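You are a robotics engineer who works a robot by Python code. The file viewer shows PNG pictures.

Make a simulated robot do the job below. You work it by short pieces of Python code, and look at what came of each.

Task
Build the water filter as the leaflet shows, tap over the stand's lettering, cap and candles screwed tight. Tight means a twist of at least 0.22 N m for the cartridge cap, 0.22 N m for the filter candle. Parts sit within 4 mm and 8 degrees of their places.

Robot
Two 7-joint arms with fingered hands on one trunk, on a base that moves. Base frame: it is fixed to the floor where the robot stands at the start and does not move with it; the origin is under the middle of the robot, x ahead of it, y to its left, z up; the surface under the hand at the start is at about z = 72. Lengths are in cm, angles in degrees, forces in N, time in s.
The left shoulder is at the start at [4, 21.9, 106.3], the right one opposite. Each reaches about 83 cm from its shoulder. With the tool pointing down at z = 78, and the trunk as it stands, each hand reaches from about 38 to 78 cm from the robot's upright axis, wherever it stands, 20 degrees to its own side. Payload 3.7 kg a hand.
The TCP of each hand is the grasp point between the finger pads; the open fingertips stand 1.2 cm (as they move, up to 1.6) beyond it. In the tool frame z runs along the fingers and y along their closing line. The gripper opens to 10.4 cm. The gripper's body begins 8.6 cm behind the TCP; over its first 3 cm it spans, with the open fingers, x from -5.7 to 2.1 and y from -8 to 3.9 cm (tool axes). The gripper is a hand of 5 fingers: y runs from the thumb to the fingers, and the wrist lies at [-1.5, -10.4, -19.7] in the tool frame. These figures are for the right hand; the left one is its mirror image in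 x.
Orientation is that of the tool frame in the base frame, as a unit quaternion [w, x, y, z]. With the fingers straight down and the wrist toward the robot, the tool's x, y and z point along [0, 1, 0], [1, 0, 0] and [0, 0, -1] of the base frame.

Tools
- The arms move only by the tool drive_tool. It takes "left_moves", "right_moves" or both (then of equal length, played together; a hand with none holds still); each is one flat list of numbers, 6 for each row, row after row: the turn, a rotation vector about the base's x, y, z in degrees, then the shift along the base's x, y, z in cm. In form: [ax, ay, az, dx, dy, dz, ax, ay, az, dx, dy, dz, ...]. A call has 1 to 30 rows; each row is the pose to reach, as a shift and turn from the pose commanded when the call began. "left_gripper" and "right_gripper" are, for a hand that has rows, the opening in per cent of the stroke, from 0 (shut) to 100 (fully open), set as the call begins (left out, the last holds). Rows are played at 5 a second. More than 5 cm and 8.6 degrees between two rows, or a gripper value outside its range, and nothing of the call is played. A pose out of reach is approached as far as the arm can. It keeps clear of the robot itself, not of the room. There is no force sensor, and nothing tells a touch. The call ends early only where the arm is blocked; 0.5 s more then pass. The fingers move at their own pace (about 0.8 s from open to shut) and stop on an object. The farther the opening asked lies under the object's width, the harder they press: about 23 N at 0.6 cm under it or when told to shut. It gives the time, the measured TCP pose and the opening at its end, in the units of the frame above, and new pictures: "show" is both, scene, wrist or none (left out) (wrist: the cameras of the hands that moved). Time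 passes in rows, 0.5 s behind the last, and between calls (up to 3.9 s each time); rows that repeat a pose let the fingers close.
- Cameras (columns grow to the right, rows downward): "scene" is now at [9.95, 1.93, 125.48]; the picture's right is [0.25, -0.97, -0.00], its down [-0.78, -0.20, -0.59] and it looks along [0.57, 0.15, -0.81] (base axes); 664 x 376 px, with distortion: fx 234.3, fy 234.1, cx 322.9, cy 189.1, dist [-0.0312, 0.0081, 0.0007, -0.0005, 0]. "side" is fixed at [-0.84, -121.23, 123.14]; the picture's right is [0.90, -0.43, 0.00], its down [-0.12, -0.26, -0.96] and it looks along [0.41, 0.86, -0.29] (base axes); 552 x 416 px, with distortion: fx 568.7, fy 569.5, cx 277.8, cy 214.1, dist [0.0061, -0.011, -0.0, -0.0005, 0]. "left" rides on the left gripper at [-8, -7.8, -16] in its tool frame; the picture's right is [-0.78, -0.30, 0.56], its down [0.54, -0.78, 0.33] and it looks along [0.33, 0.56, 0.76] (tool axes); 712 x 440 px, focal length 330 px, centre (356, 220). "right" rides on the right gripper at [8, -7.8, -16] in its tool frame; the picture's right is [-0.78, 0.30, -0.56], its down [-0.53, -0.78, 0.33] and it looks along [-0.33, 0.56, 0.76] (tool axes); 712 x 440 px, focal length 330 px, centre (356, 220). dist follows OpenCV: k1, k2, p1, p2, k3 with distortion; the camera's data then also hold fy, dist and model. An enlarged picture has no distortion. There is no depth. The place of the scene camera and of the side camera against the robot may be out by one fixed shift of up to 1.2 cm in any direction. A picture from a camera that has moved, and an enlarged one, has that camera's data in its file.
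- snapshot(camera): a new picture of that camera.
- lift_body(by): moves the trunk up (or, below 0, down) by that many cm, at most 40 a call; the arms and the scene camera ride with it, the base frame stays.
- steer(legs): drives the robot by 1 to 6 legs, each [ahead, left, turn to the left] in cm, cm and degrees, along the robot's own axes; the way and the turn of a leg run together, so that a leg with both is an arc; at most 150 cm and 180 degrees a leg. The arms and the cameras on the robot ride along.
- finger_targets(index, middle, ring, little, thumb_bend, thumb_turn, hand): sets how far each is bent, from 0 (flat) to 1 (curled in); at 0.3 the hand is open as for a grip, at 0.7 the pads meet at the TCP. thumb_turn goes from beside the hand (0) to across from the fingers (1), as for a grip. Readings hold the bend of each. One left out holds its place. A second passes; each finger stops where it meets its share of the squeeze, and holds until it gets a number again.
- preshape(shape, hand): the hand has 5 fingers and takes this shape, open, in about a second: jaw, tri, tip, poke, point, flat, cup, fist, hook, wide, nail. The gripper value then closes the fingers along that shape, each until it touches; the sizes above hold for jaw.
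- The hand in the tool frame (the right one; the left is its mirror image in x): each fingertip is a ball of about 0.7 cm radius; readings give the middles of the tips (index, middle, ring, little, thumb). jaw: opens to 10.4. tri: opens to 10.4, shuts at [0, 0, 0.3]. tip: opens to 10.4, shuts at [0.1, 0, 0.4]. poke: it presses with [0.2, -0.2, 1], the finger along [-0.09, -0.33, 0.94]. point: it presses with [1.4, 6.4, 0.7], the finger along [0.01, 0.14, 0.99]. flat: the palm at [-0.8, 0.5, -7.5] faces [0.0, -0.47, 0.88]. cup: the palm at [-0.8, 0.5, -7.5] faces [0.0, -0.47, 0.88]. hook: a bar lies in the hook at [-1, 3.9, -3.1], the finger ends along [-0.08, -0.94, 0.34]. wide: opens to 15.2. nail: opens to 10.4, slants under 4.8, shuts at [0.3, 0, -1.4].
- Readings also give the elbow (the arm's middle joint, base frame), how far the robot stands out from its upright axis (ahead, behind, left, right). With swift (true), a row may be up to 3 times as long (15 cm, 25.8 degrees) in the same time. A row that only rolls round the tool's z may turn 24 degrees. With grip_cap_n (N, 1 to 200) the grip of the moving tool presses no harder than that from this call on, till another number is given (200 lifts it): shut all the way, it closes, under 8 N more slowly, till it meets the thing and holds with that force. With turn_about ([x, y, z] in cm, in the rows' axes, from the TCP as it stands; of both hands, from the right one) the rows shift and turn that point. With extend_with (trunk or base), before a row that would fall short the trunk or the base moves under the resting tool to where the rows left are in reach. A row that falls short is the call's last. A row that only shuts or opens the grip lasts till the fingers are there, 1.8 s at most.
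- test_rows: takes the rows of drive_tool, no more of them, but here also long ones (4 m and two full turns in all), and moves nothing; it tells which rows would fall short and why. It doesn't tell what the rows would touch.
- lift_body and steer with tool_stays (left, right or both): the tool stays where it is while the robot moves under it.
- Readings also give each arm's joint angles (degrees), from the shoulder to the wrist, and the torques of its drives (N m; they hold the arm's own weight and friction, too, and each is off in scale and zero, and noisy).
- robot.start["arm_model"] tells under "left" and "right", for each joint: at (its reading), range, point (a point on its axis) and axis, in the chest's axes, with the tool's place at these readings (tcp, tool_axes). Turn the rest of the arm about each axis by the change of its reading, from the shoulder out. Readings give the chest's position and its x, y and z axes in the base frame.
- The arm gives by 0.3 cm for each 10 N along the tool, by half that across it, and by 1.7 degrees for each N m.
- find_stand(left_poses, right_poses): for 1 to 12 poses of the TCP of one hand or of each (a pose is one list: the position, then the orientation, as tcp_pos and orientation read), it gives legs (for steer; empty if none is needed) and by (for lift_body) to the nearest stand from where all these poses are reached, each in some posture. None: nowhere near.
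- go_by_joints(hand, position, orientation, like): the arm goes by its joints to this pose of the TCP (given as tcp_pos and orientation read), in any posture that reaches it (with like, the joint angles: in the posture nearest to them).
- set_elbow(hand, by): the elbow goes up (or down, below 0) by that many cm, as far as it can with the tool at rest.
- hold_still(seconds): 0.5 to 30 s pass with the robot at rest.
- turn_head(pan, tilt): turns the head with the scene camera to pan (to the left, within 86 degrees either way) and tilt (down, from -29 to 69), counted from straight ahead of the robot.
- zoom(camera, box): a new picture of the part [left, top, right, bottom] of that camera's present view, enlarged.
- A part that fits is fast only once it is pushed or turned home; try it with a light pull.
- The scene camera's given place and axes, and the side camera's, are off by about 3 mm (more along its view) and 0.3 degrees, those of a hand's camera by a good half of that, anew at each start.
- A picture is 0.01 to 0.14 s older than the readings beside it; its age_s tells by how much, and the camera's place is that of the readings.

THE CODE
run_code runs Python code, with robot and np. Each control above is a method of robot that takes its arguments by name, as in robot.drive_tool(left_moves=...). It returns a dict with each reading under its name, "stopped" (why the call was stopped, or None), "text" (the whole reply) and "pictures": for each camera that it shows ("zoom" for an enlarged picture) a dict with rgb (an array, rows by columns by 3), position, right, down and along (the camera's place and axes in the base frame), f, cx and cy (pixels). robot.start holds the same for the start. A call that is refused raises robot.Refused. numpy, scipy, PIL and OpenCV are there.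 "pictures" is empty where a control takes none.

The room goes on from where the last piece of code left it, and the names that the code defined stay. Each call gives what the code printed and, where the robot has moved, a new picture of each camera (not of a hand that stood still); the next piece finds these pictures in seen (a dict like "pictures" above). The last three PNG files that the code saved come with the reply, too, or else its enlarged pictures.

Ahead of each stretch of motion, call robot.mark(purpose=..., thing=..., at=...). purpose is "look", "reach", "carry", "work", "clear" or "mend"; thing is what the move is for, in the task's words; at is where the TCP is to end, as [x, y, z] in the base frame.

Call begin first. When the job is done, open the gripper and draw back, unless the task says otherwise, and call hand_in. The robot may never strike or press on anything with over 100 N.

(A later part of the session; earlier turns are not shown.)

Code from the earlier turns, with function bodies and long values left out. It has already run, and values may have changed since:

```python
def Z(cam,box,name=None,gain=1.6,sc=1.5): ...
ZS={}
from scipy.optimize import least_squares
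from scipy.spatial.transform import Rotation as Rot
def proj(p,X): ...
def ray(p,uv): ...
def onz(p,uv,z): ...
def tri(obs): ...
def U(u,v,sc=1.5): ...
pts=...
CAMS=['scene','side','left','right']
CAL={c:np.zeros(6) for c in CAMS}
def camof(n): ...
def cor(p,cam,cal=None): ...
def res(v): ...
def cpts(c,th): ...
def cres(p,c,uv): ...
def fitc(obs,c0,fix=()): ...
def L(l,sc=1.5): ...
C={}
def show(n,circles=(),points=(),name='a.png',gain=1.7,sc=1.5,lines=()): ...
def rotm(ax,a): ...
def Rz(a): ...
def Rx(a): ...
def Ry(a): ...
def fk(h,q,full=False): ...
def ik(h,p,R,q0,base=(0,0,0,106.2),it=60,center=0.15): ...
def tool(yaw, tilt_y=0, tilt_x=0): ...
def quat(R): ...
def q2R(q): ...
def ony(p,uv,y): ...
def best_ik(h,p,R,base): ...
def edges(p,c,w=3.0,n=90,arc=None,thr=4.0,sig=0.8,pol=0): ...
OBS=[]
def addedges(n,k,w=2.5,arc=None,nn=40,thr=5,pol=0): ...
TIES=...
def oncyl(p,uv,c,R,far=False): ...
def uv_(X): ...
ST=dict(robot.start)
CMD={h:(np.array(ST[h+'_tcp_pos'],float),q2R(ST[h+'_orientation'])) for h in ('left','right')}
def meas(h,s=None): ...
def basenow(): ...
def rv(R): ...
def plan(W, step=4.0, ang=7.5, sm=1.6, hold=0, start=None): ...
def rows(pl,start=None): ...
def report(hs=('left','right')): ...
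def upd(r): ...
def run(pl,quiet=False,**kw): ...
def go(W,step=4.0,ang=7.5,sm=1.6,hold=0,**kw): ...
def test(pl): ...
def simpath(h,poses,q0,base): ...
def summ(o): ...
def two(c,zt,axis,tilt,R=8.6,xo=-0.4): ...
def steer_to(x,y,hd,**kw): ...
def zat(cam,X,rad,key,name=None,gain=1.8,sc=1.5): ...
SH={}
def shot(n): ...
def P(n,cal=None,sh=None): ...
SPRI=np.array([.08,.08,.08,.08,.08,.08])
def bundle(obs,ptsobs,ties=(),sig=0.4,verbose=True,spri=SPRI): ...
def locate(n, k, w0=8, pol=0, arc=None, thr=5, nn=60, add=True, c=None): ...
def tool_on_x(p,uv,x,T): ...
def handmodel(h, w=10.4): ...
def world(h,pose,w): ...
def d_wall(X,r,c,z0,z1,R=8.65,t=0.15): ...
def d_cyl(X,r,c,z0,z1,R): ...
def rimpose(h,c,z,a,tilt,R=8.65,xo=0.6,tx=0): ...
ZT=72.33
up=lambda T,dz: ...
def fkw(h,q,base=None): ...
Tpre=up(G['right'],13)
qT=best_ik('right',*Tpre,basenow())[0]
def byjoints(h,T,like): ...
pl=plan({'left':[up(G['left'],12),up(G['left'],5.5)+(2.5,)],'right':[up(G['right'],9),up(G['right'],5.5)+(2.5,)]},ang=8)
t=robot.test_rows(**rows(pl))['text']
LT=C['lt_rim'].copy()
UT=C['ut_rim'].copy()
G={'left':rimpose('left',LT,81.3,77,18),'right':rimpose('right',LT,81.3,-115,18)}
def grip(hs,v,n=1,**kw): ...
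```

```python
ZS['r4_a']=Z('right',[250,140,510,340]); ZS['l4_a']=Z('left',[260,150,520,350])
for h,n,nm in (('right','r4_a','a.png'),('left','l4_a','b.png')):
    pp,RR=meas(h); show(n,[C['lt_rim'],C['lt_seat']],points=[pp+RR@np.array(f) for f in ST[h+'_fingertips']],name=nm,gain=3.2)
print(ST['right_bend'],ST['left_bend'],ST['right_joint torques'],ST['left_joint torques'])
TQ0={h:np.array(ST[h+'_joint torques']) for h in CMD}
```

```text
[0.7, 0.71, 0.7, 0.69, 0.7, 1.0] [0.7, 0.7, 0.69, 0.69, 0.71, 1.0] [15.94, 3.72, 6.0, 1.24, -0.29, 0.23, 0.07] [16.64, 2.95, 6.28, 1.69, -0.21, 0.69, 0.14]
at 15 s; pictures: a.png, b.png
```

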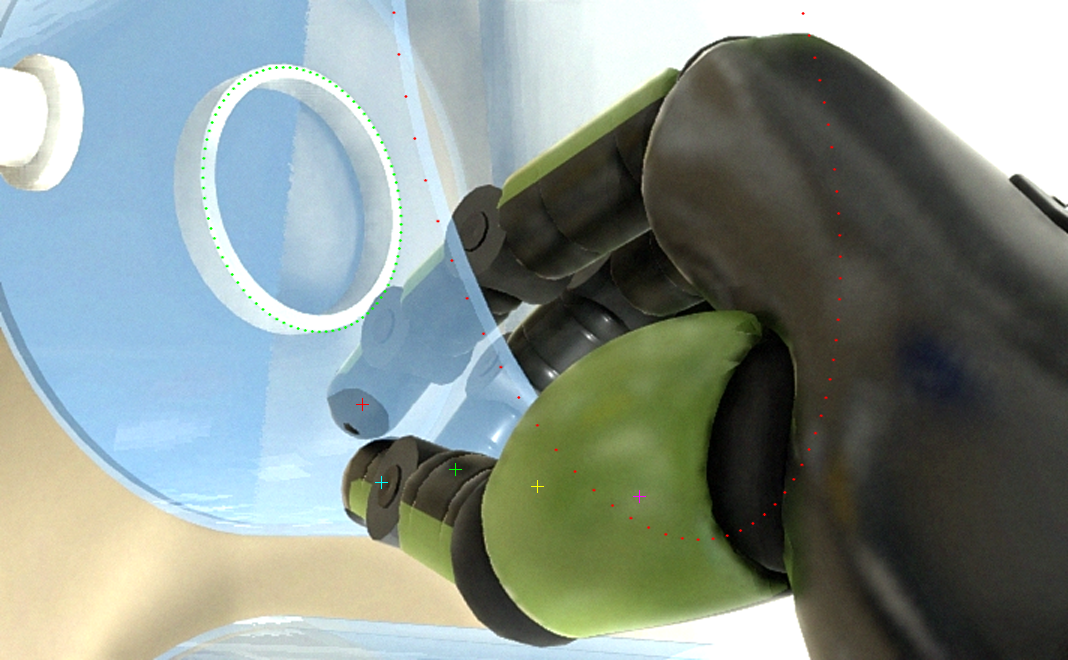

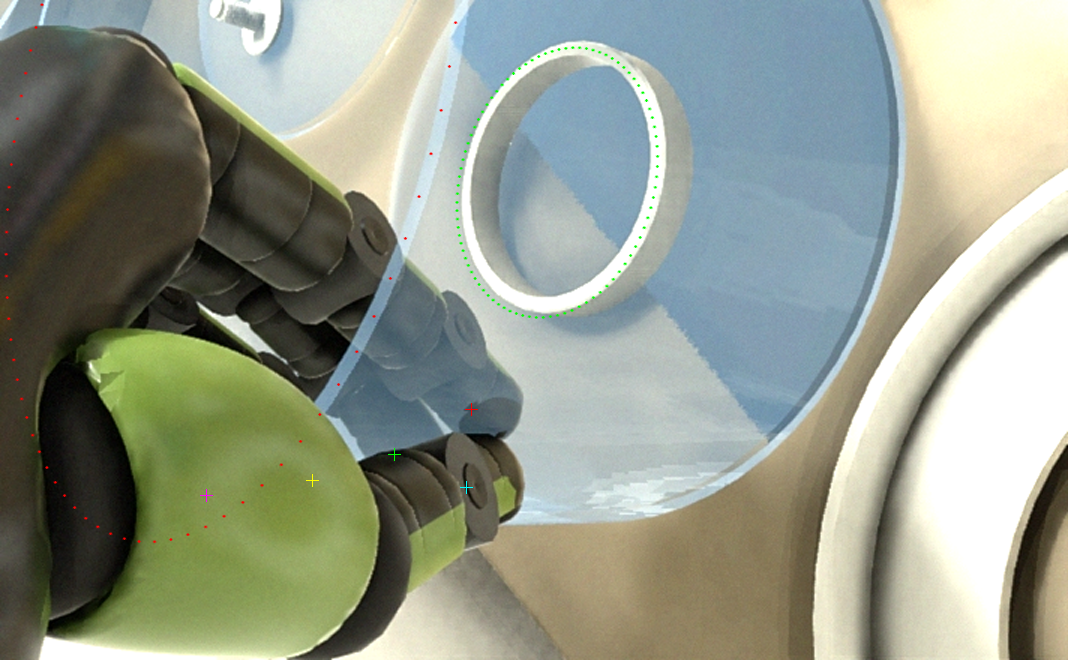

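```python
def rigid(c0,c1,R,poses=None):
    poses=poses or CMD
    return {h:(np.array(c1,float)+R@(poses[h][0]-np.array(c0,float)),R@poses[h][1]) for h in poses}
c0=np.array([LT[0],LT[1],ZT+0.07]); SC=C['stand_rim'].copy()
robot.mark(purpose='carry',thing='lower tank',at=[float(x) for x in rigid(c0,[SC[0],SC[1],76],Rz(5.2))['right'][0]])
b=basenow(); WB=(2,1,0)
# where the tank must be, against the robot, to arrive over the stand
rel=np.array([SC[0]-WB[0],SC[1]-WB[1],0]); c2=np.array([b[0],b[1],0])+Rz(b[2])@rel; c2[2]=c0[2]+12.5
A=rigid(c0,c0+[0,0,2],np.eye(3)); B_=rigid(c0,c0+[-1,0.5,12.5],np.eye(3)); D=rigid(c0,c2,Rz(5.2+b[2]))
pl=plan({h:[A[h]+(1.5,),B_[h],D[h]] for h in CMD},step=3)
print(c2,len(pl['left'])); t=robot.test_rows(**rows(pl))['text']; print(t)
for h in pl: print(h,summ(simpath(h,pl[h],ST[h+'_joint angles'],b)))
HOLD0={h:CMD[h] for h in CMD}
# first the lift alone, to see that the grip holds
go({h:[A[h]+(1.5,),B_[h]] for h in CMD},step=3)
for h in CMD: print(np.array(ST[h+'_joint torques'])-TQ0[h],ST[h+'_fingertips'])
```

```text
[61.94 -5.13 84.9 ] 12
every row is in reach
left fingertips at the last pose, as now bent (base frame): [[63.0, 2.9, 93.2], [64.5, 2.4, 93.8], [65.9, 1.7, 94.6], [66.9, 1.3, 96.2], [63.8, 3.9, 93.5]]
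right fingertips at the last pose, as now bent (base frame): [[56.8, -11.6, 93.1], [58.7, -12.7, 93.8], [60.0, -13.0, 94.6], [61.1, -13.2, 96.2], [57.0, -13.1, 93.5]]
left err 0.00 margin 34 elbow 74..109 v 14..29 z>95
right err 0.00 margin 21 elbow 94..122 v -57..-55 z>96
t 16.8 stopped None base [ 17.34  -7.9   -8.03 106.4 ]
  left tcp [75.45 -6.46 93.81] err [ 0.   -0.14  0.01] rot err [-0.11 -0.06 -0.27] w 0.01 q [75, 28, -49, 78, 88, -84, -58] elb [54, 23, 100]
  right tcp [ 70.04 -22.42  93.8 ] err [0.16 0.05 0.  ] rot err [ 0.06 -0.03  0.23] w 0.0 q [79, 33, -62, 96, 77, -73, -20] elb [42, -50, 102]
[ 0.72 -1.92  0.04  0.1   0.43  0.28  0.01] [[-0.7, 0.56, 0.34], [1.02, 0.62, 0.32], [2.63, 0.86, 0.02], [4.33, 1.05, -1.16], [-0.1, -0.6, 0.36]]
[ 1.56 -1.83  0.73 -0.81  0.11  0.43  0.1 ] [[0.6, 0.54, 0.5], [-0.91, 0.44, 0.37], [-2.74, 0.79, 0.05], [-4.16, 1.04, -1.18], [0.2, -0.61, 0.29]]
at 17 s; pictures: scene, right, left, side
```

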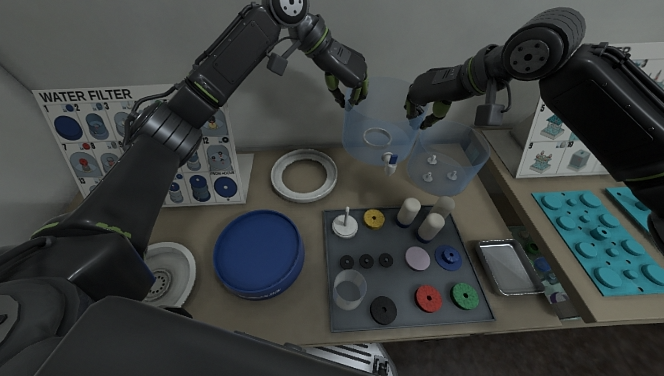

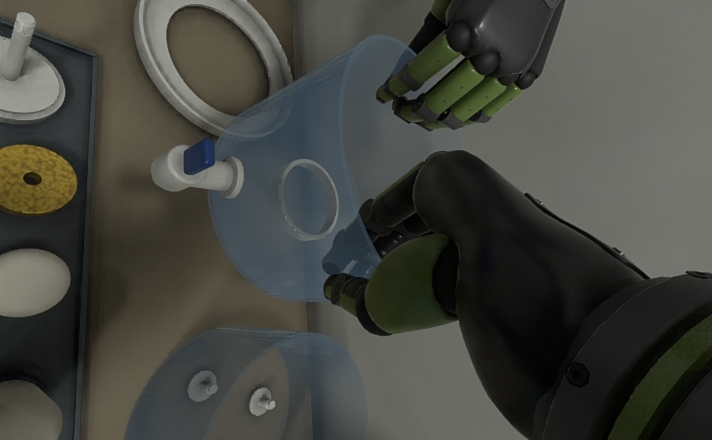

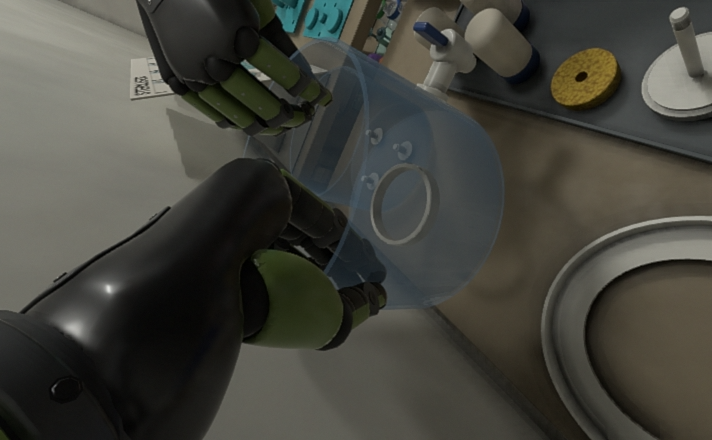

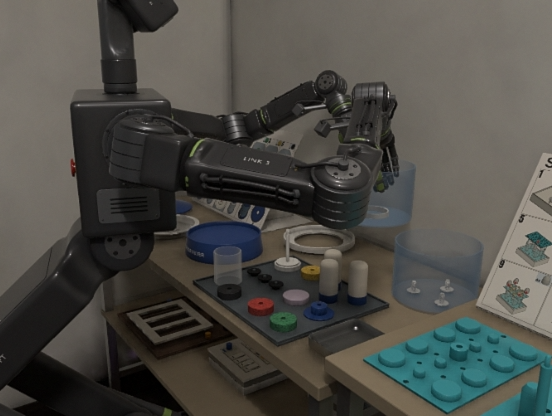

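```python
CMD_before={h:CMD[h] for h in CMD}
steer_to(*WB)
Tg=lambda z,dxy=(0,0),a=5.2: rigid(c0,[SC[0]+dxy[0],SC[1]+dxy[1],z],Rz(a),HOLD0)
pl=plan({h:[Tg(84.6)[h],Tg(78.2)[h]+(2.2,)] for h in CMD},step=3)
t=robot.test_rows(**rows(pl))['text']; print(t)
if 'short' not in t: run(pl)
```

```text
t 18.8 stopped None base [  2.39   0.87   0.31 106.38]
  left tcp [59.7  10.83 93.88] err [ 0.05 -0.03  0.1 ] rot err [ 0.18  0.14 -0.07] w 0.01 q [75, 28, -49, 77, 88, -84, -58] elb [33, 36, 100]
  right tcp [56.47 -5.81 93.73] err [-0.02  0.11 -0.05] rot err [-0.22  0.02  0.45] w 0.0 q [79, 33, -62, 96, 77, -73, -21] elb [33, -37, 102]
every row is in reach
left fingertips at the last pose, as now bent (base frame): [[45.6, 18.2, 86.5], [47.3, 17.9, 87.2], [48.6, 17.5, 87.9], [49.6, 17.1, 89.5], [46.3, 19.2, 86.8]]
right fingertips at the last pose, as now bent (base frame): [[42.3, 2.8, 86.7], [43.5, 2.4, 87.0], [44.9, 2.2, 87.9], [46.2, 2.0, 89.6], [42.2, 1.6, 86.8]]
t 21.3 stopped None base [  2.3   1.    0.3 106.2]
  left tcp [46.14 18.76 87.06] err [-0.17  0.05 -0.04] rot err [ 0.45  0.08 -0.15] w 0.01 q [52, 53, -41, 112, 94, -78, -56] elb [23, 47, 96]
  right tcp [42.08  2.42 87.14] err [-0.15  0.29  0.04] rot err [-0.31  0.2   0.63] w 0.0 q [72, 28, -71, 125, 55, -78, 15] elb [34, -34, 98]
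at 21 s; pictures: scene, right, left, side
```

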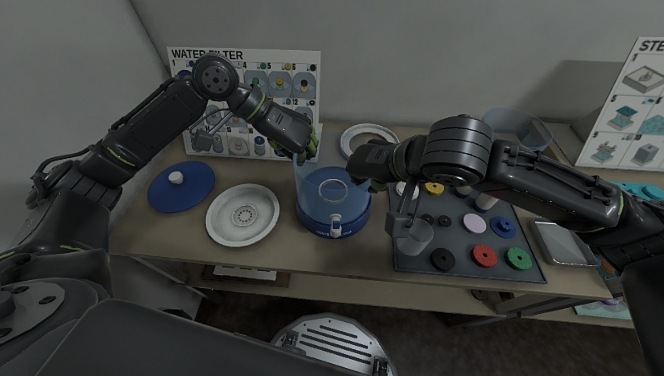

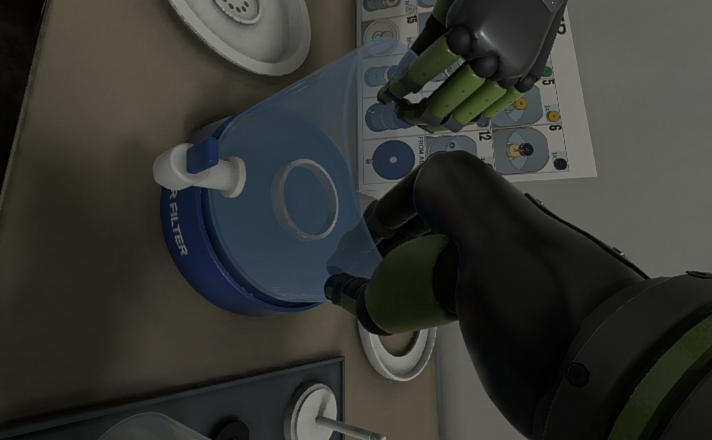

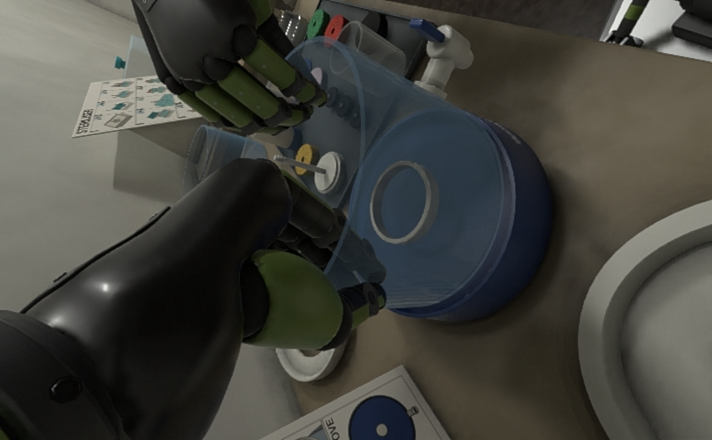

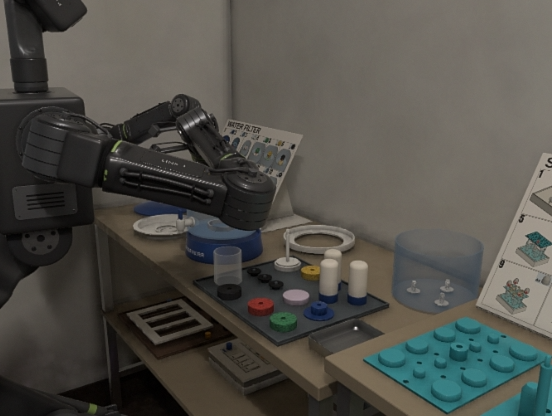

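```python
def register(sid,items,prior=SPRI*2):
    # fit one shot's pose to known circles: items = [(picture, feature, edge points)]
    def f(v):
        sh={sid:v}
        return np.concatenate([cres(P(n,None,sh),C[k],e)/0.4*min(1,np.sqrt(8/len(e))) for n,k,e in items if len(e)>5]+[v/prior])
    s=least_squares(f,np.zeros(6),loss='soft_l1'); SH[sid]=s.x; print('shot',sid,s.x,'rms',round(float(np.sqrt(np.mean(s.fun[:-6]**2))),2))
ZS['s5_a']=Z('scene',[280,160,390,245]); ZS['s5_b']=Z('scene',[410,205,545,280]); ZS['s5_c']=Z('scene',[140,152,290,255])
it=[(n,k,locate(n,k,w0=4,add=True)) for n,ks in {'s5_b':['green','red','black','capfl'],'s5_c':['dish','lid']}.items() for k in ks]
register('s5',it)
ZS['r5_a']=Z('right',[130,100,400,330]); ZS['l5_a']=Z('left',[330,90,600,335])
seat=np.array([SC[0],SC[1],78.2+1.24,3.59]); bot=np.array([SC[0],SC[1],78.2,8.8])
E={n:locate(n,'x',w0=8,pol=-1,add=False,c=seat) for n in ('s5_a','r5_a','l5_a')}
print(fitc(list(E.items()),seat,fix=(3,)))
show('s5_a',[SC,seat,bot],name='a.png',gain=2.4); show('r5_a',[SC,seat,bot],name='b.png',gain=2.6); show('l5_a',[SC,seat,bot],name='c.png',gain=2.6)
```

```text
s5_b green 56 shift (np.float64(0.0), np.float64(1.0)) d [-0.04 -0.    0.    0.  ]
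s5_b red 56 shift (np.float64(0.0), np.float64(1.0)) d [-0.04 -0.01  0.   -0.  ]
s5_b black 44 shift (np.float64(0.0), np.float64(1.0)) d [-0.05 -0.    0.    0.01]
s5_b capfl 50 shift (np.float64(0.0), np.float64(1.0)) d [-0.05  0.01  0.    0.01]
s5_c dish 55 shift (np.float64(0.0), np.float64(1.0)) d [-0.06 -0.04  0.    0.01]
s5_c lid 58 shift (np.float64(0.0), np.float64(0.0)) d [-0.03 -0.03  0.   -0.01]
shot s5 [ 0.01 -0.06  0.01 -0.02 -0.01  0.  ] rms 0.37
s5_a x 51 shift (np.float64(-4.0), np.float64(6.0)) d [-0.47  0.1   0.   -0.04]
r5_a x 34 shift (np.float64(-6.0), np.float64(-8.0)) d [-0.45  0.22  0.   -0.05]
l5_a x 30 shift (np.float64(7.0), np.float64(-6.0)) d [-0.51  0.15  0.   -0.02]
(array([45.23, 10.21, 79.44,  3.59]), 1.06)
at 21 s; pictures: a.png, b.png, c.png
```

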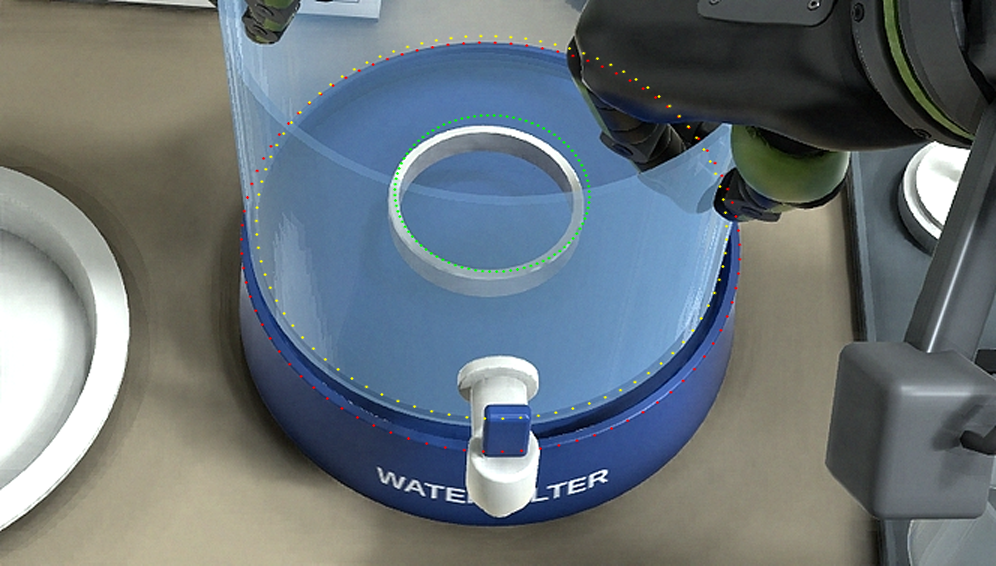

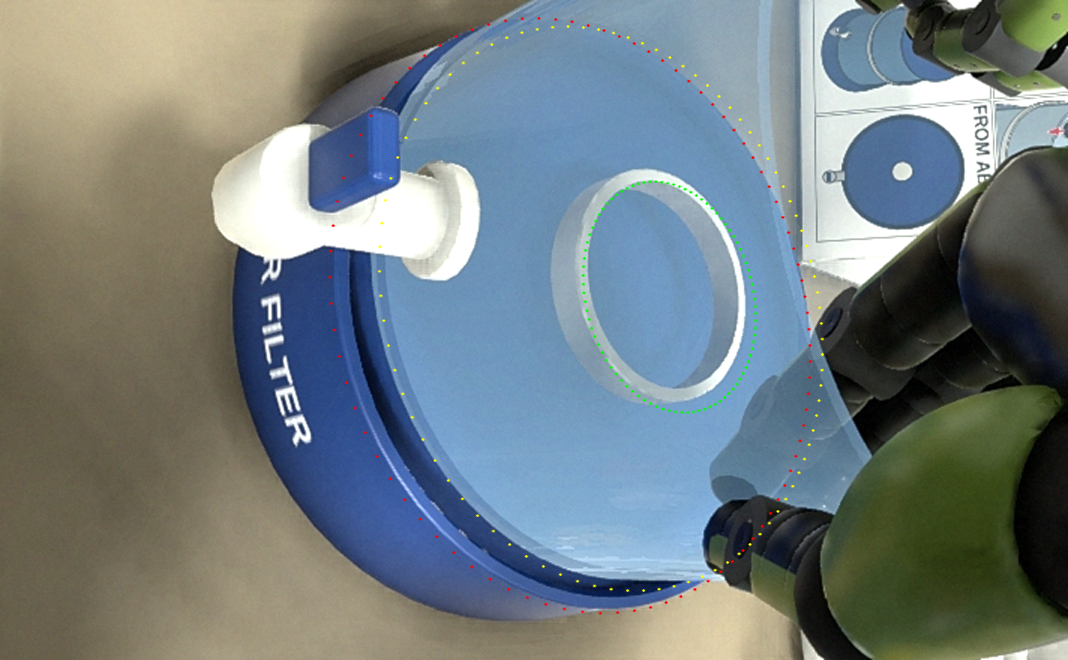

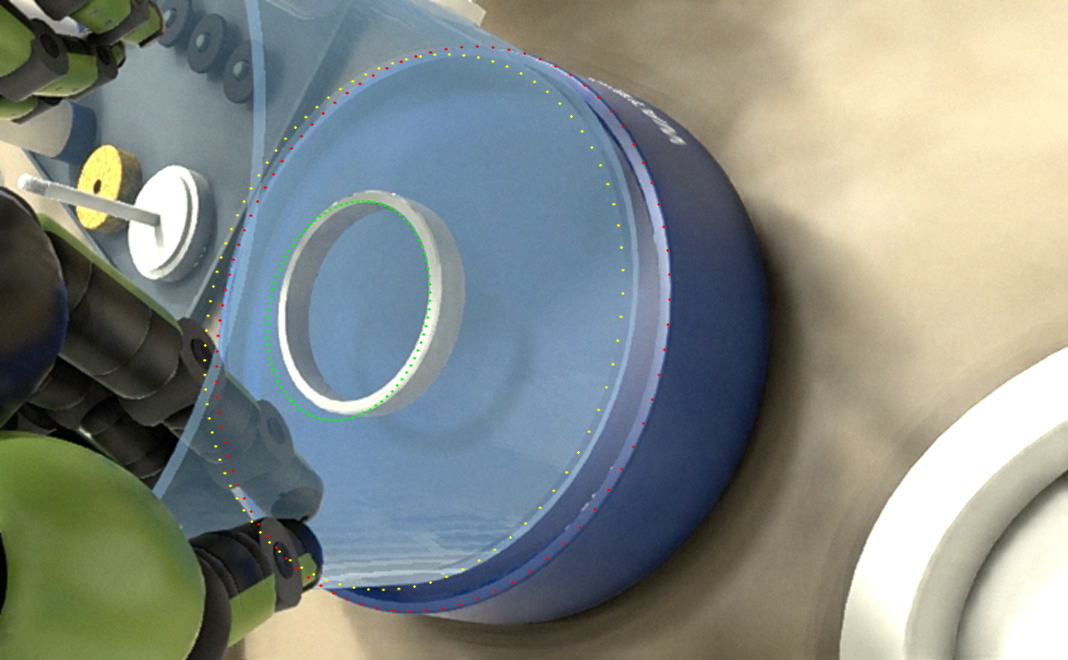

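```python
tp,e=tri([(P('s5_a'),U(507,410)),(P('r5_a'),U(386,148))]); ang=np.degrees(np.arctan2(tp[1]-10.21,tp[0]-45.23))%360; print(tp,e,ang)
a_=oncyl(P('s5_a'),U(377,468),SC,9.72); b_=oncyl(P('s5_a'),U(608,483),SC,9.82); print('lettering',(a_[1]+b_[1])/2)
da=float(np.clip((a_[1]+b_[1])/2-ang,-2,2)); print('turn',da)
cur=np.array([45.25,10.19,78.2])
A=rigid(cur,[SC[0],SC[1],77.7],Rz(da)); B_=rigid(cur,[SC[0],SC[1],75.95],Rz(da))
TQ0={h:np.array(ST[h+'_joint torques']) for h in CMD}
go({h:[A[h]+(0.6,),B_[h]+(0.7,)] for h in CMD},sm=1.0)
for h in CMD: print(np.array(ST[h+'_joint torques'])-TQ0[h],ST[h+'_fingertips'])
ZS['s6_a']=Z('scene',[280,160,390,245]); ZS['r6_a']=Z('right',[130,100,400,330]); ZS['l6_a']=Z('left',[330,90,600,335]); SH['s6']=SH['s5']
seat=np.array([SC[0],SC[1],76.0+1.24,3.59]); bot=np.array([SC[0],SC[1],76.0,8.8])
E={n:locate(n,'x',w0=8,pol=-1,add=False,c=seat) for n in ('s6_a','r6_a','l6_a')}
print(fitc(list(E.items()),seat,fix=(3,)))
show('s6_a',[SC,seat],name='a.png',gain=2.4); show('r6_a',[SC,seat],name='b.png',gain=2.6); show('l6_a',[SC,seat],name='c.png',gain=2.6)
```

```text
[33.83  7.   85.28] [0.01, 0.01] 195.7258623034062
lettering 194.71278777626569
turn -1.0130745271405033
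t 22.6 stopped None base [  2.     0.98   0.31 106.27]
  left tcp [46.67 18.5  85.17] err [-0.27 -0.06  0.32] rot err [ 0.18 -0.37 -0.56] w 0.01 q [51, 53, -43, 110, 94, -76, -60] elb [22, 47, 95]
  right tcp [42.42  2.3  85.28] err [-0.15  0.25  0.43] rot err [-0.26 -0.42  0.61] w 0.0 q [70, 28, -74, 124, 51, -76, 16] elb [34, -34, 97]
[-4.69 -0.94 -2.65 -0.26  0.11 -0.62  0.13] [[-0.7, 0.56, 0.34], [1.09, 0.61, 0.28], [2.73, 0.79, -0.03], [4.23, 0.94, -1.19], [-0.11, -0.68, 0.3]]
[-1.96 -0.81 -1.89 -0.3   0.43  0.02  0.1 ] [[0.48, 0.48, 0.37], [-1.13, 0.42, 0.41], [-2.7, 0.78, -0.06], [-4.23, 0.9, -1.2], [0.0, -0.62, 0.31]]
s6_a x 58 shift (np.float64(3.0), np.float64(-6.0)) d [ 0.49 -0.06  0.    0.02]
r6_a x 52 shift (np.float64(8.0), np.float64(2.0)) d [0.59 0.14 0.   0.07]
l6_a x 55 shift (np.float64(-6.0), np.float64(3.0)) d [ 0.34 -0.16  0.    0.06]
(array([46.03, 10.03, 77.48,  3.59]), 1.15)
at 23 s; pictures: scene, right, left, side, a.png, b.png, c.png
```

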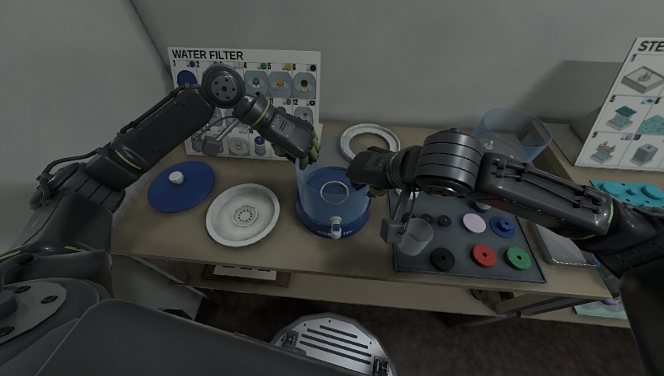

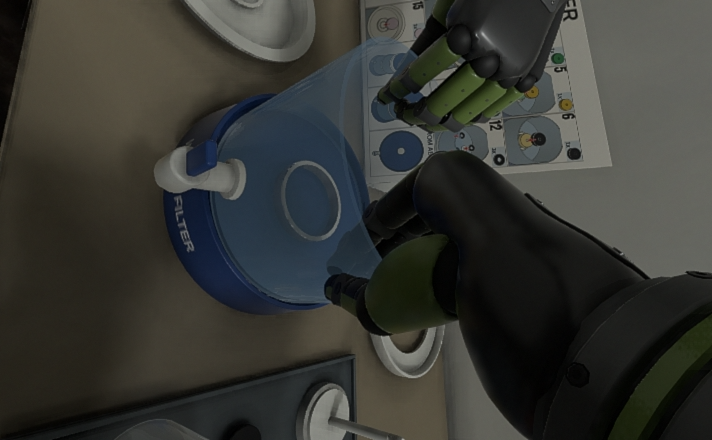

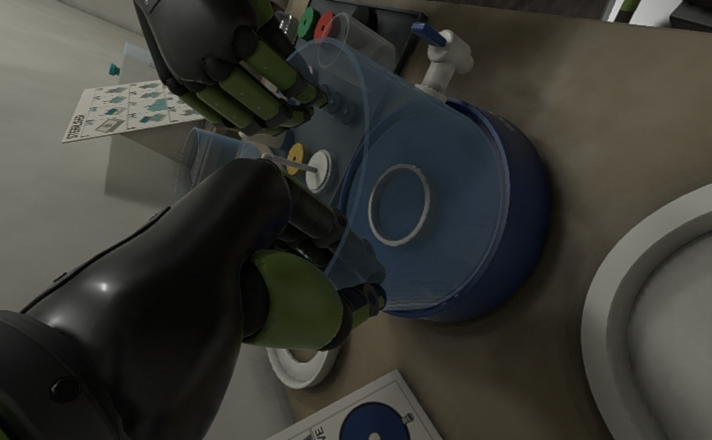

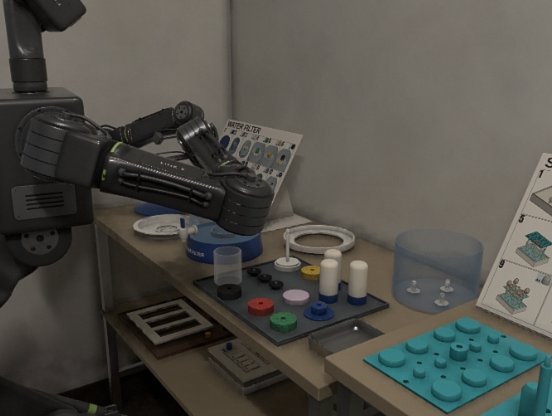

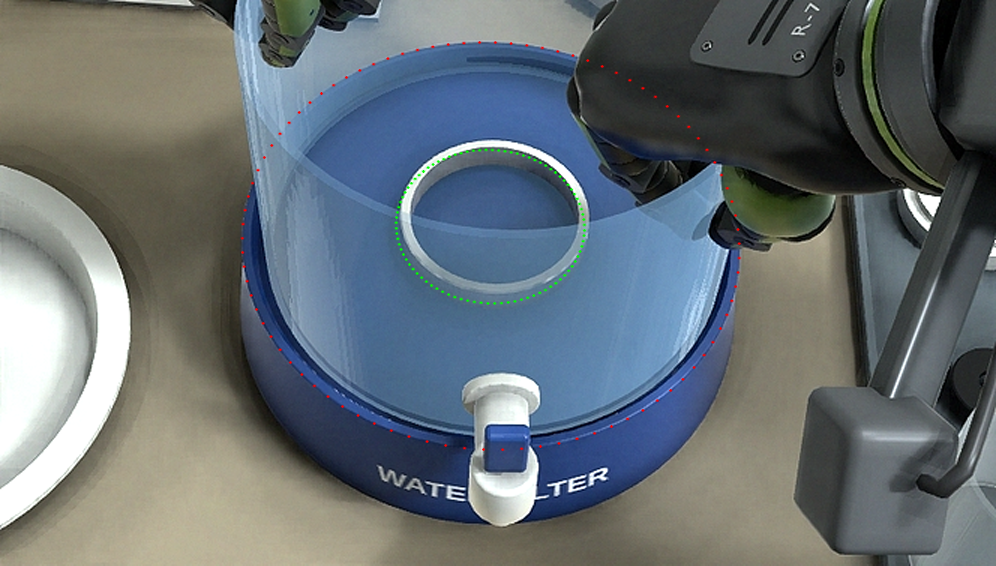

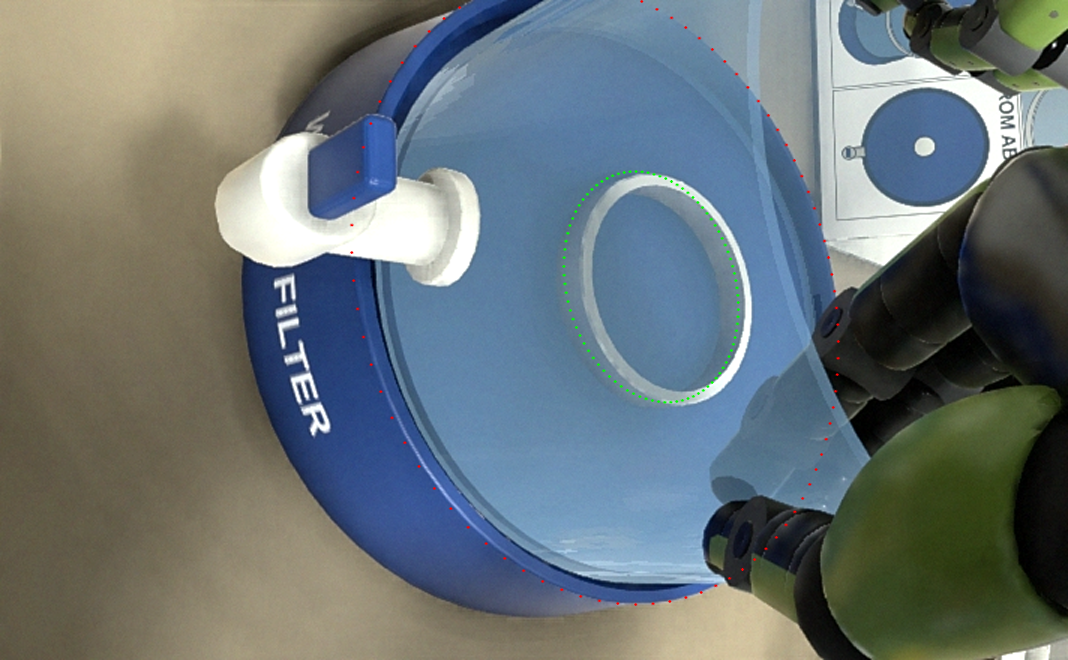

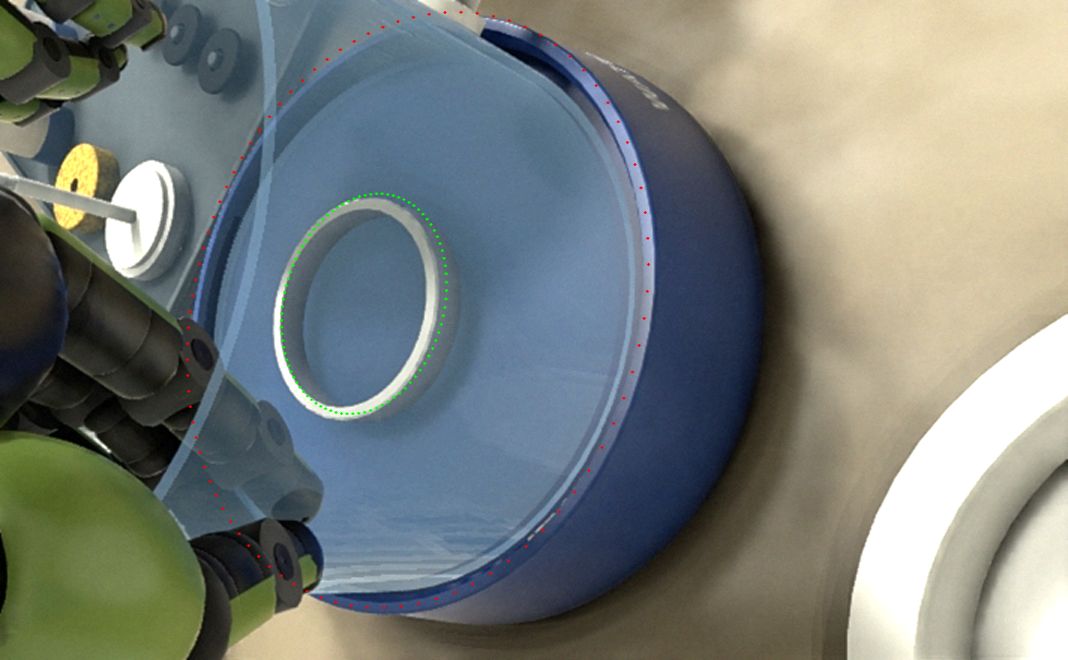

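```python
ZS['s6_b']=Z('scene',[410,205,545,280]); ZS['s6_c']=Z('scene',[140,152,290,255])
SH['s6']=np.zeros(6)
it=[(n,k,locate(n,k,w0=4,add=False)) for n,ks in {'s6_b':['green','red','black','capfl'],'s6_c':['dish','lid'],'s6_a':['stand_rim']}.items() for k in ks]
register('s6',it)
def fit_tilt(obs,c,fixR=True):
    c=np.array(c,float)
    def f(v):
        R=Rot.from_rotvec(np.radians([v[3],v[4],0])).as_matrix(); out=[]
        for n,e,dz,r in obs:
            p=dict(P(n) if isinstance(n,str) else n); p['position']=R.T@(p['position']-v[:3])
            for a in ('right','down','along'): p[a]=R.T@p[a]
            out.append(cres(p,np.array([0,0,dz,r]),e))
        return np.concatenate(out)
    s=least_squares(f,np.r_[c[:3],0,0],loss='soft_l1',f_scale=.7); return s.x,round(float(np.sqrt(np.mean(s.fun**2))),2)
print(fit_tilt([(n,e,0,3.6) for n,e in E.items()],seat))
for n,e in E.items(): print(n,fit_tilt([(n,e,0,3.6)],seat))
ZS['d6']=Z('side',[178,195,272,266],'a.png',gain=2.6,sc=2); ZS['d6_a']=ZS['d6']
show('d6_a',[SC,np.r_[SC[:2],76.0,8.8],seat],name='a.png',gain=2.6,sc=2)
ZS['s6_z']=Z('scene',[305,163,365,197],'b.png',gain=2.8)
ZS['l6_z']=Z('left',[325,130,445,260],'c.png',gain=3)
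```

```text
s6_b green 49 shift (np.float64(0.0), np.float64(1.0)) d [-0.05 -0.02  0.   -0.  ]
s6_b red 53 shift (np.float64(1.0), np.float64(1.0)) d [-0.05 -0.02  0.   -0.  ]
s6_b black 40 shift (np.float64(0.0), np.float64(1.0)) d [-0.05 -0.01  0.    0.01]
s6_b capfl 47 shift (np.float64(0.0), np.float64(1.0)) d [-0.05  0.01  0.    0.02]
s6_c dish 54 shift (np.float64(0.0), np.float64(1.0)) d [-0.07 -0.05  0.    0.01]
s6_c lid 58 shift (np.float64(0.0), np.float64(0.0)) d [-0.02 -0.04  0.   -0.01]
s6_a stand_rim 38 shift (np.float64(0.0), np.float64(1.0)) d [-0.04 -0.01  0.    0.  ]
shot s6 [ 0.02 -0.05  0.01 -0.01 -0.02 -0.  ] rms 0.39
(array([46.04, 10.03, 77.47, -0.01, -0.13]), 1.09)
s6_a (array([46.08,  9.97, 77.43,  0.04,  0.04]), 0.18)
r6_a (array([46.05, 10.04, 77.54, -0.14, -0.2 ]), 0.18)
l6_a (array([45.93, 10.14, 77.5 , -0.23, -0.  ]), 0.17)
at 23 s; pictures: a.png, b.png, c.png
```

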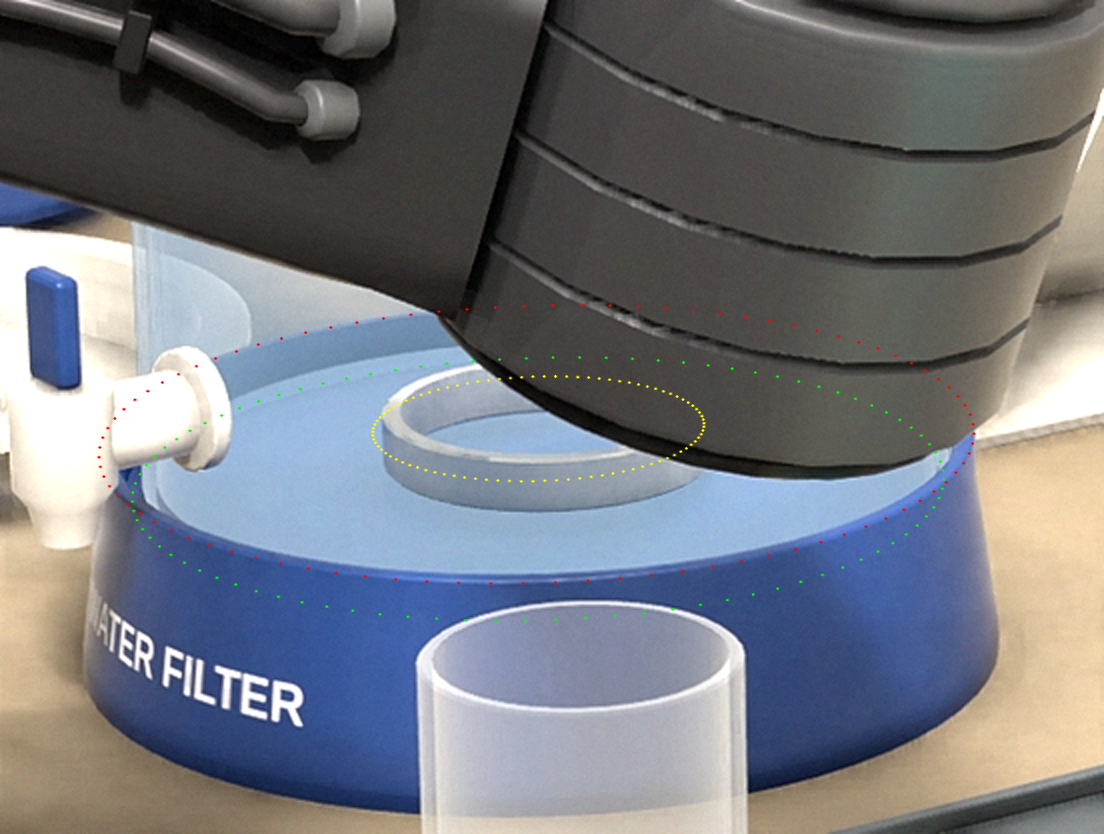

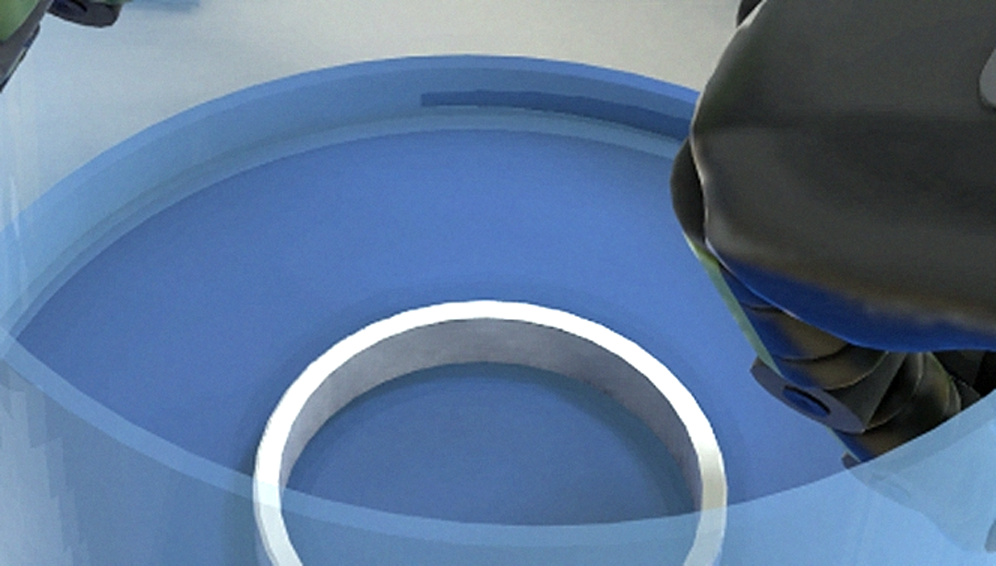

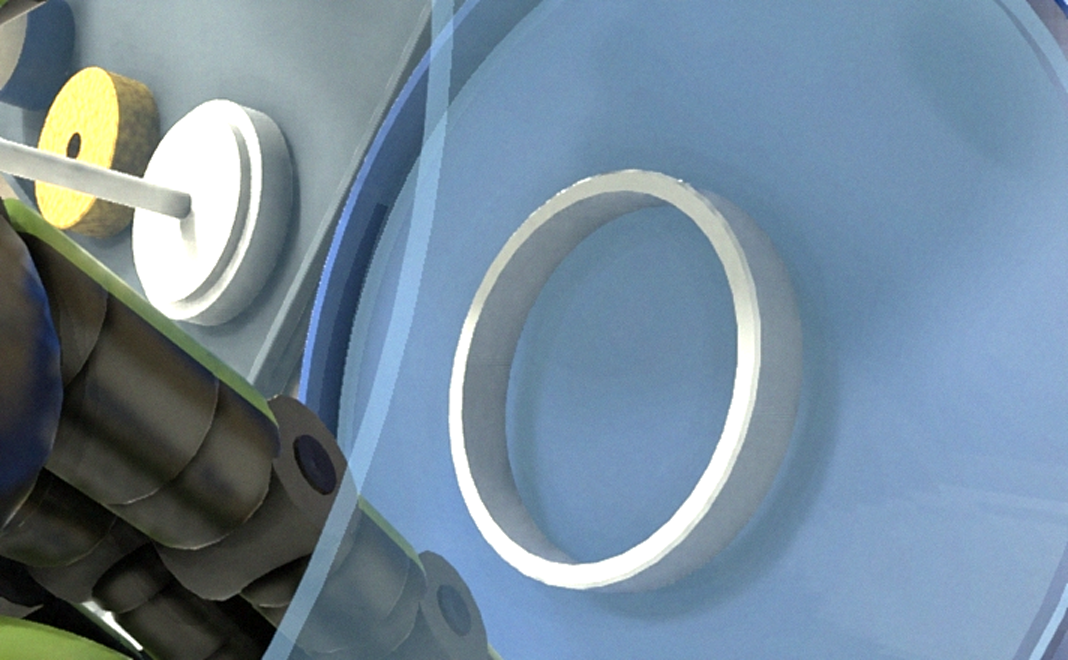

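```python
def shift(d,poses=None,hs=None):
    poses=poses or CMD; return {h:(poses[h][0]+np.array(d,float),poses[h][1]) for h in (hs or poses)}
A=shift([-0.15,0,0.3]); B_=shift([-0.33,0.02,0.3]); D=shift([-0.33,0.02,0.15])
run({h:[A[h],B_[h],D[h]] for h in CMD})
SCN=[7]
def scene_reg(feats=('green','red','black','capfl','dish','lid')):
    sid='s%d'%SCN[0]; SCN[0]+=1; it=[]
    for suf,box,ks in (('_b',[410,205,545,280],['green','red','black','capfl']),('_c',[140,152,290,255],['dish','lid'])):
        ks=[k for k in ks if k in feats]
        if ks:
            ZS[sid+suf]=Z('scene',box)
            import io,contextlib
            with contextlib.redirect_stdout(io.StringIO()): it+=[(sid+suf,k,locate(sid+suf,k,w0=3,add=False)) for k in ks]
    register(sid,it); return sid
sid=scene_reg(); ZS[sid+'_a']=Z('scene',[280,160,390,245]); ZS['r7_a']=Z('right',[130,100,400,330]); ZS['l7_a']=Z('left',[330,90,600,335])
seat=np.array([SC[0],SC[1],77.47,3.6])
E={n:locate(n,'x',w0=8,pol=-1,add=False,c=seat) for n in (sid+'_a','r7_a','l7_a')}
print(fit_tilt([(n,e,0,3.6) for n,e in E.items()],seat))
locate(sid+'_a','stand_rim',w0=3,add=False)
show(sid+'_a',[SC,seat],name='a.png',gain=2.4)
```

```text
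t 23.7 stopped None base [  2.08   0.86   0.3  106.31]
  left tcp [46.45 18.52 85.26] err [-0.16 -0.06  0.26] rot err [ 0.18 -0.37 -0.56] w 0.01 q [51, 53, -43, 111, 94, -76, -60] elb [22, 48, 95]
  right tcp [42.2   2.32 85.26] err [-0.04  0.25  0.26] rot err [-0.37 -0.28  0.7 ] w 0.0 q [70, 28, -73, 125, 51, -76, 17] elb [34, -34, 97]
shot s7 [ 0.   -0.07  0.01 -0.02 -0.    0.  ] rms 0.41
s7_a x 54 shift (np.float64(1.0), np.float64(-1.0)) d [ 0.09 -0.06  0.   -0.  ]
r7_a x 57 shift (np.float64(2.0), np.float64(4.0)) d [ 0.17 -0.15  0.    0.  ]
l7_a x 52 shift (np.float64(-2.0), np.float64(-1.0)) d [ 0.06 -0.14  0.    0.02]
(array([45.81,  9.94, 77.5 , -0.43, -0.01]), 0.85)
s7_a stand_rim 39 shift (np.float64(0.0), np.float64(0.0)) d [0.01 0.01 0.   0.  ]
at 24 s; pictures: scene, side, a.png
```

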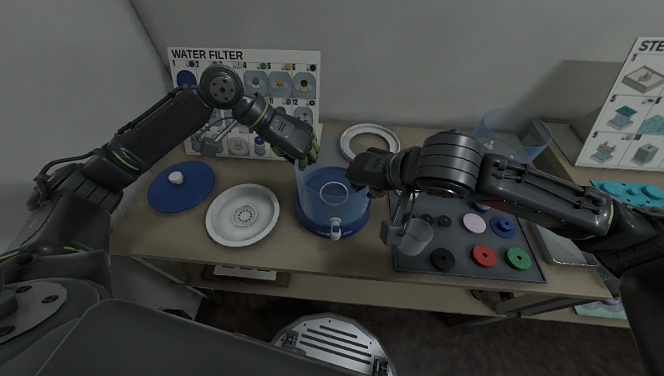

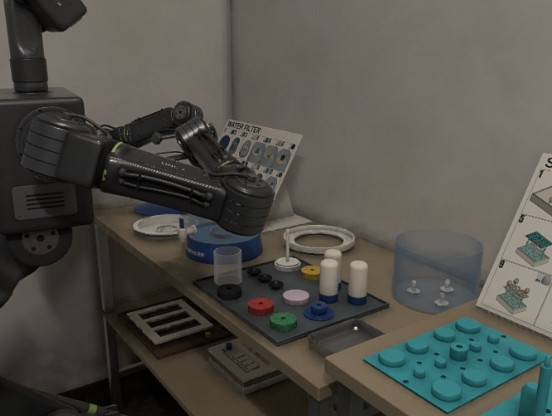

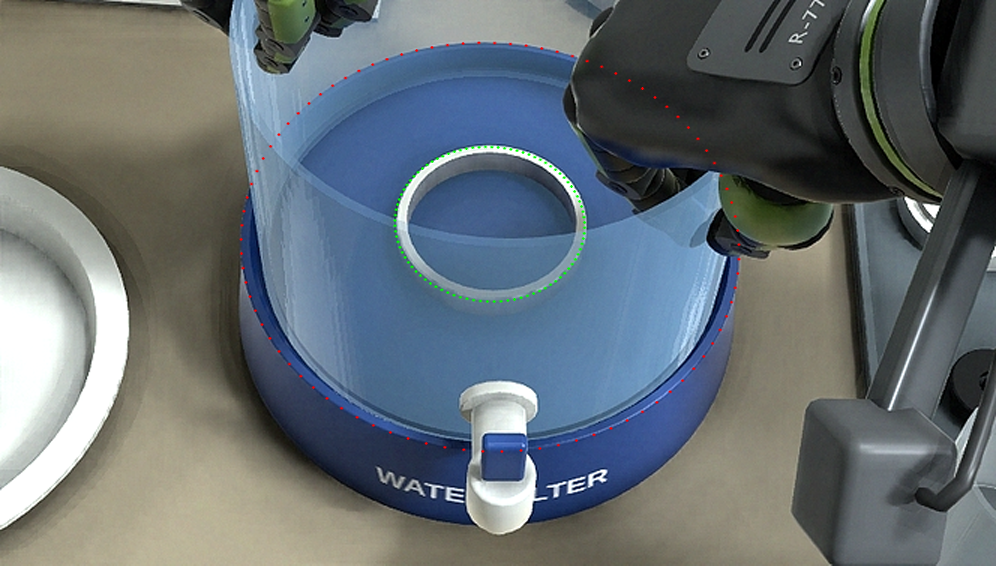

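```python
CAMT={}
for h,n in (('right','r_full'),('left','l_full')):
    p=P(n); pp,RR=meas(h,robot.start); CAMT[h]={k:RR.T@(p[k]-(pp if k=='position' else 0)) for k in ('position','right','down','along')}
def handcam(h,T):
    p={k:T[1]@v+(T[0] if k=='position' else 0) for k,v in CAMT[h].items()}; p.update(f=330,cx=356,cy=220); return p
TK=np.array([45.81,9.97]); RIM=88.45
def clear(h,poses,w,skip=()):
    obs={'tank':lambda X,r:d_wall(X,r,TK,76,RIM)}
    for k,(c,z1,R) in ITEMS.items(): obs[k]=(lambda X,r,c=c,z1=z1,R=R:d_cyl(X,r,c,60,z1,R))
    out={}
    for k,f in obs.items():
        if k in skip: continue
        m=min(f(*world(h,T,w)) for T in poses)
        if m<2.0: out[k]=round(m,2)
    return out
ITEMS={k:(C[k][:2].copy(),C[k][2],C[k][3]) for k in ('green','red','black','yellow','w1','w2','w3','pad','dish','ring_top')}
ITEMS.update(stem=(C['stem_base'][:2].copy(),82.15,.4),sleeve=(np.array([39.3,-10.0]),80,3),cap=(C['capfl'][:2].copy(),74.7,3),c1=(np.array([58.0,-23.25]),81.4,1.8),c2=(np.array([54.5,-27.9]),81.4,1.8),c3=(np.array([59.35,-31.1]),81.4,1.8),ut=(UT[:2].copy(),84.3,8.8),lid=(C['lid'][:2].copy(),77,9.3))
def at(X,R,off=(-0.25,0,0)):
    # hand pose that has the point X at the place off of the tool frame
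    return np.array(X,float)-R@np.array(off,float),R
Gs=at([C['stem_base'][0],C['stem_base'][1],79.9],tool(72),(-0.25,0.15,0))
PL=(np.array([45.,31,94]),tool(-92,12))
print('left view of rod top',proj(handcam('left',PL),np.r_[TK,86]),proj(handcam('left',PL),np.r_[TK,77]))
r1=up(CMD['right'],7.2); mid=(np.array([52.5,-7.0,91.5]),tool(71,-4))
l1=up(CMD['left'],7.2)
pl=plan({'right':[r1+(3,),mid,up(Gs,5),Gs+(2,)],'left':[l1+(3,),(l1[0]*.3+PL[0]*.7,PL[1]),PL,PL]})
for h in pl: print(h,len(pl[h]),clear(h,pl[h],3.2),summ(simpath(h,pl[h],ST[h+'_joint angles'],basenow())))
t=robot.test_rows(**rows(pl))['text']; print(t)
```

```text
left view of rod top [346.09 128.1 ] [396.57 156.16]
right 12 {'tank': np.float64(0.75), 'stem': np.float64(1.19)} err 0.00 margin 19 elbow 86..124 v -44..-40 z>97
left 12 {'tank': np.float64(0.77)} err 0.00 margin 31 elbow 100..109 v 44..49 z>96
every row is in reach
left fingertips at the last pose, as now bent (base frame): [[44.2, 30.5, 93.5], [46.0, 30.3, 93.9], [47.5, 30.0, 94.6], [48.7, 29.9, 96.0], [44.9, 31.6, 93.7]]
right fingertips at the last pose, as now bent (base frame): [[54.1, -7.9, 79.5], [55.6, -8.5, 79.5], [57.2, -8.7, 79.9], [58.8, -9.0, 81.1], [54.2, -9.2, 79.6]]
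at 24 s; pictures: scene, side
```

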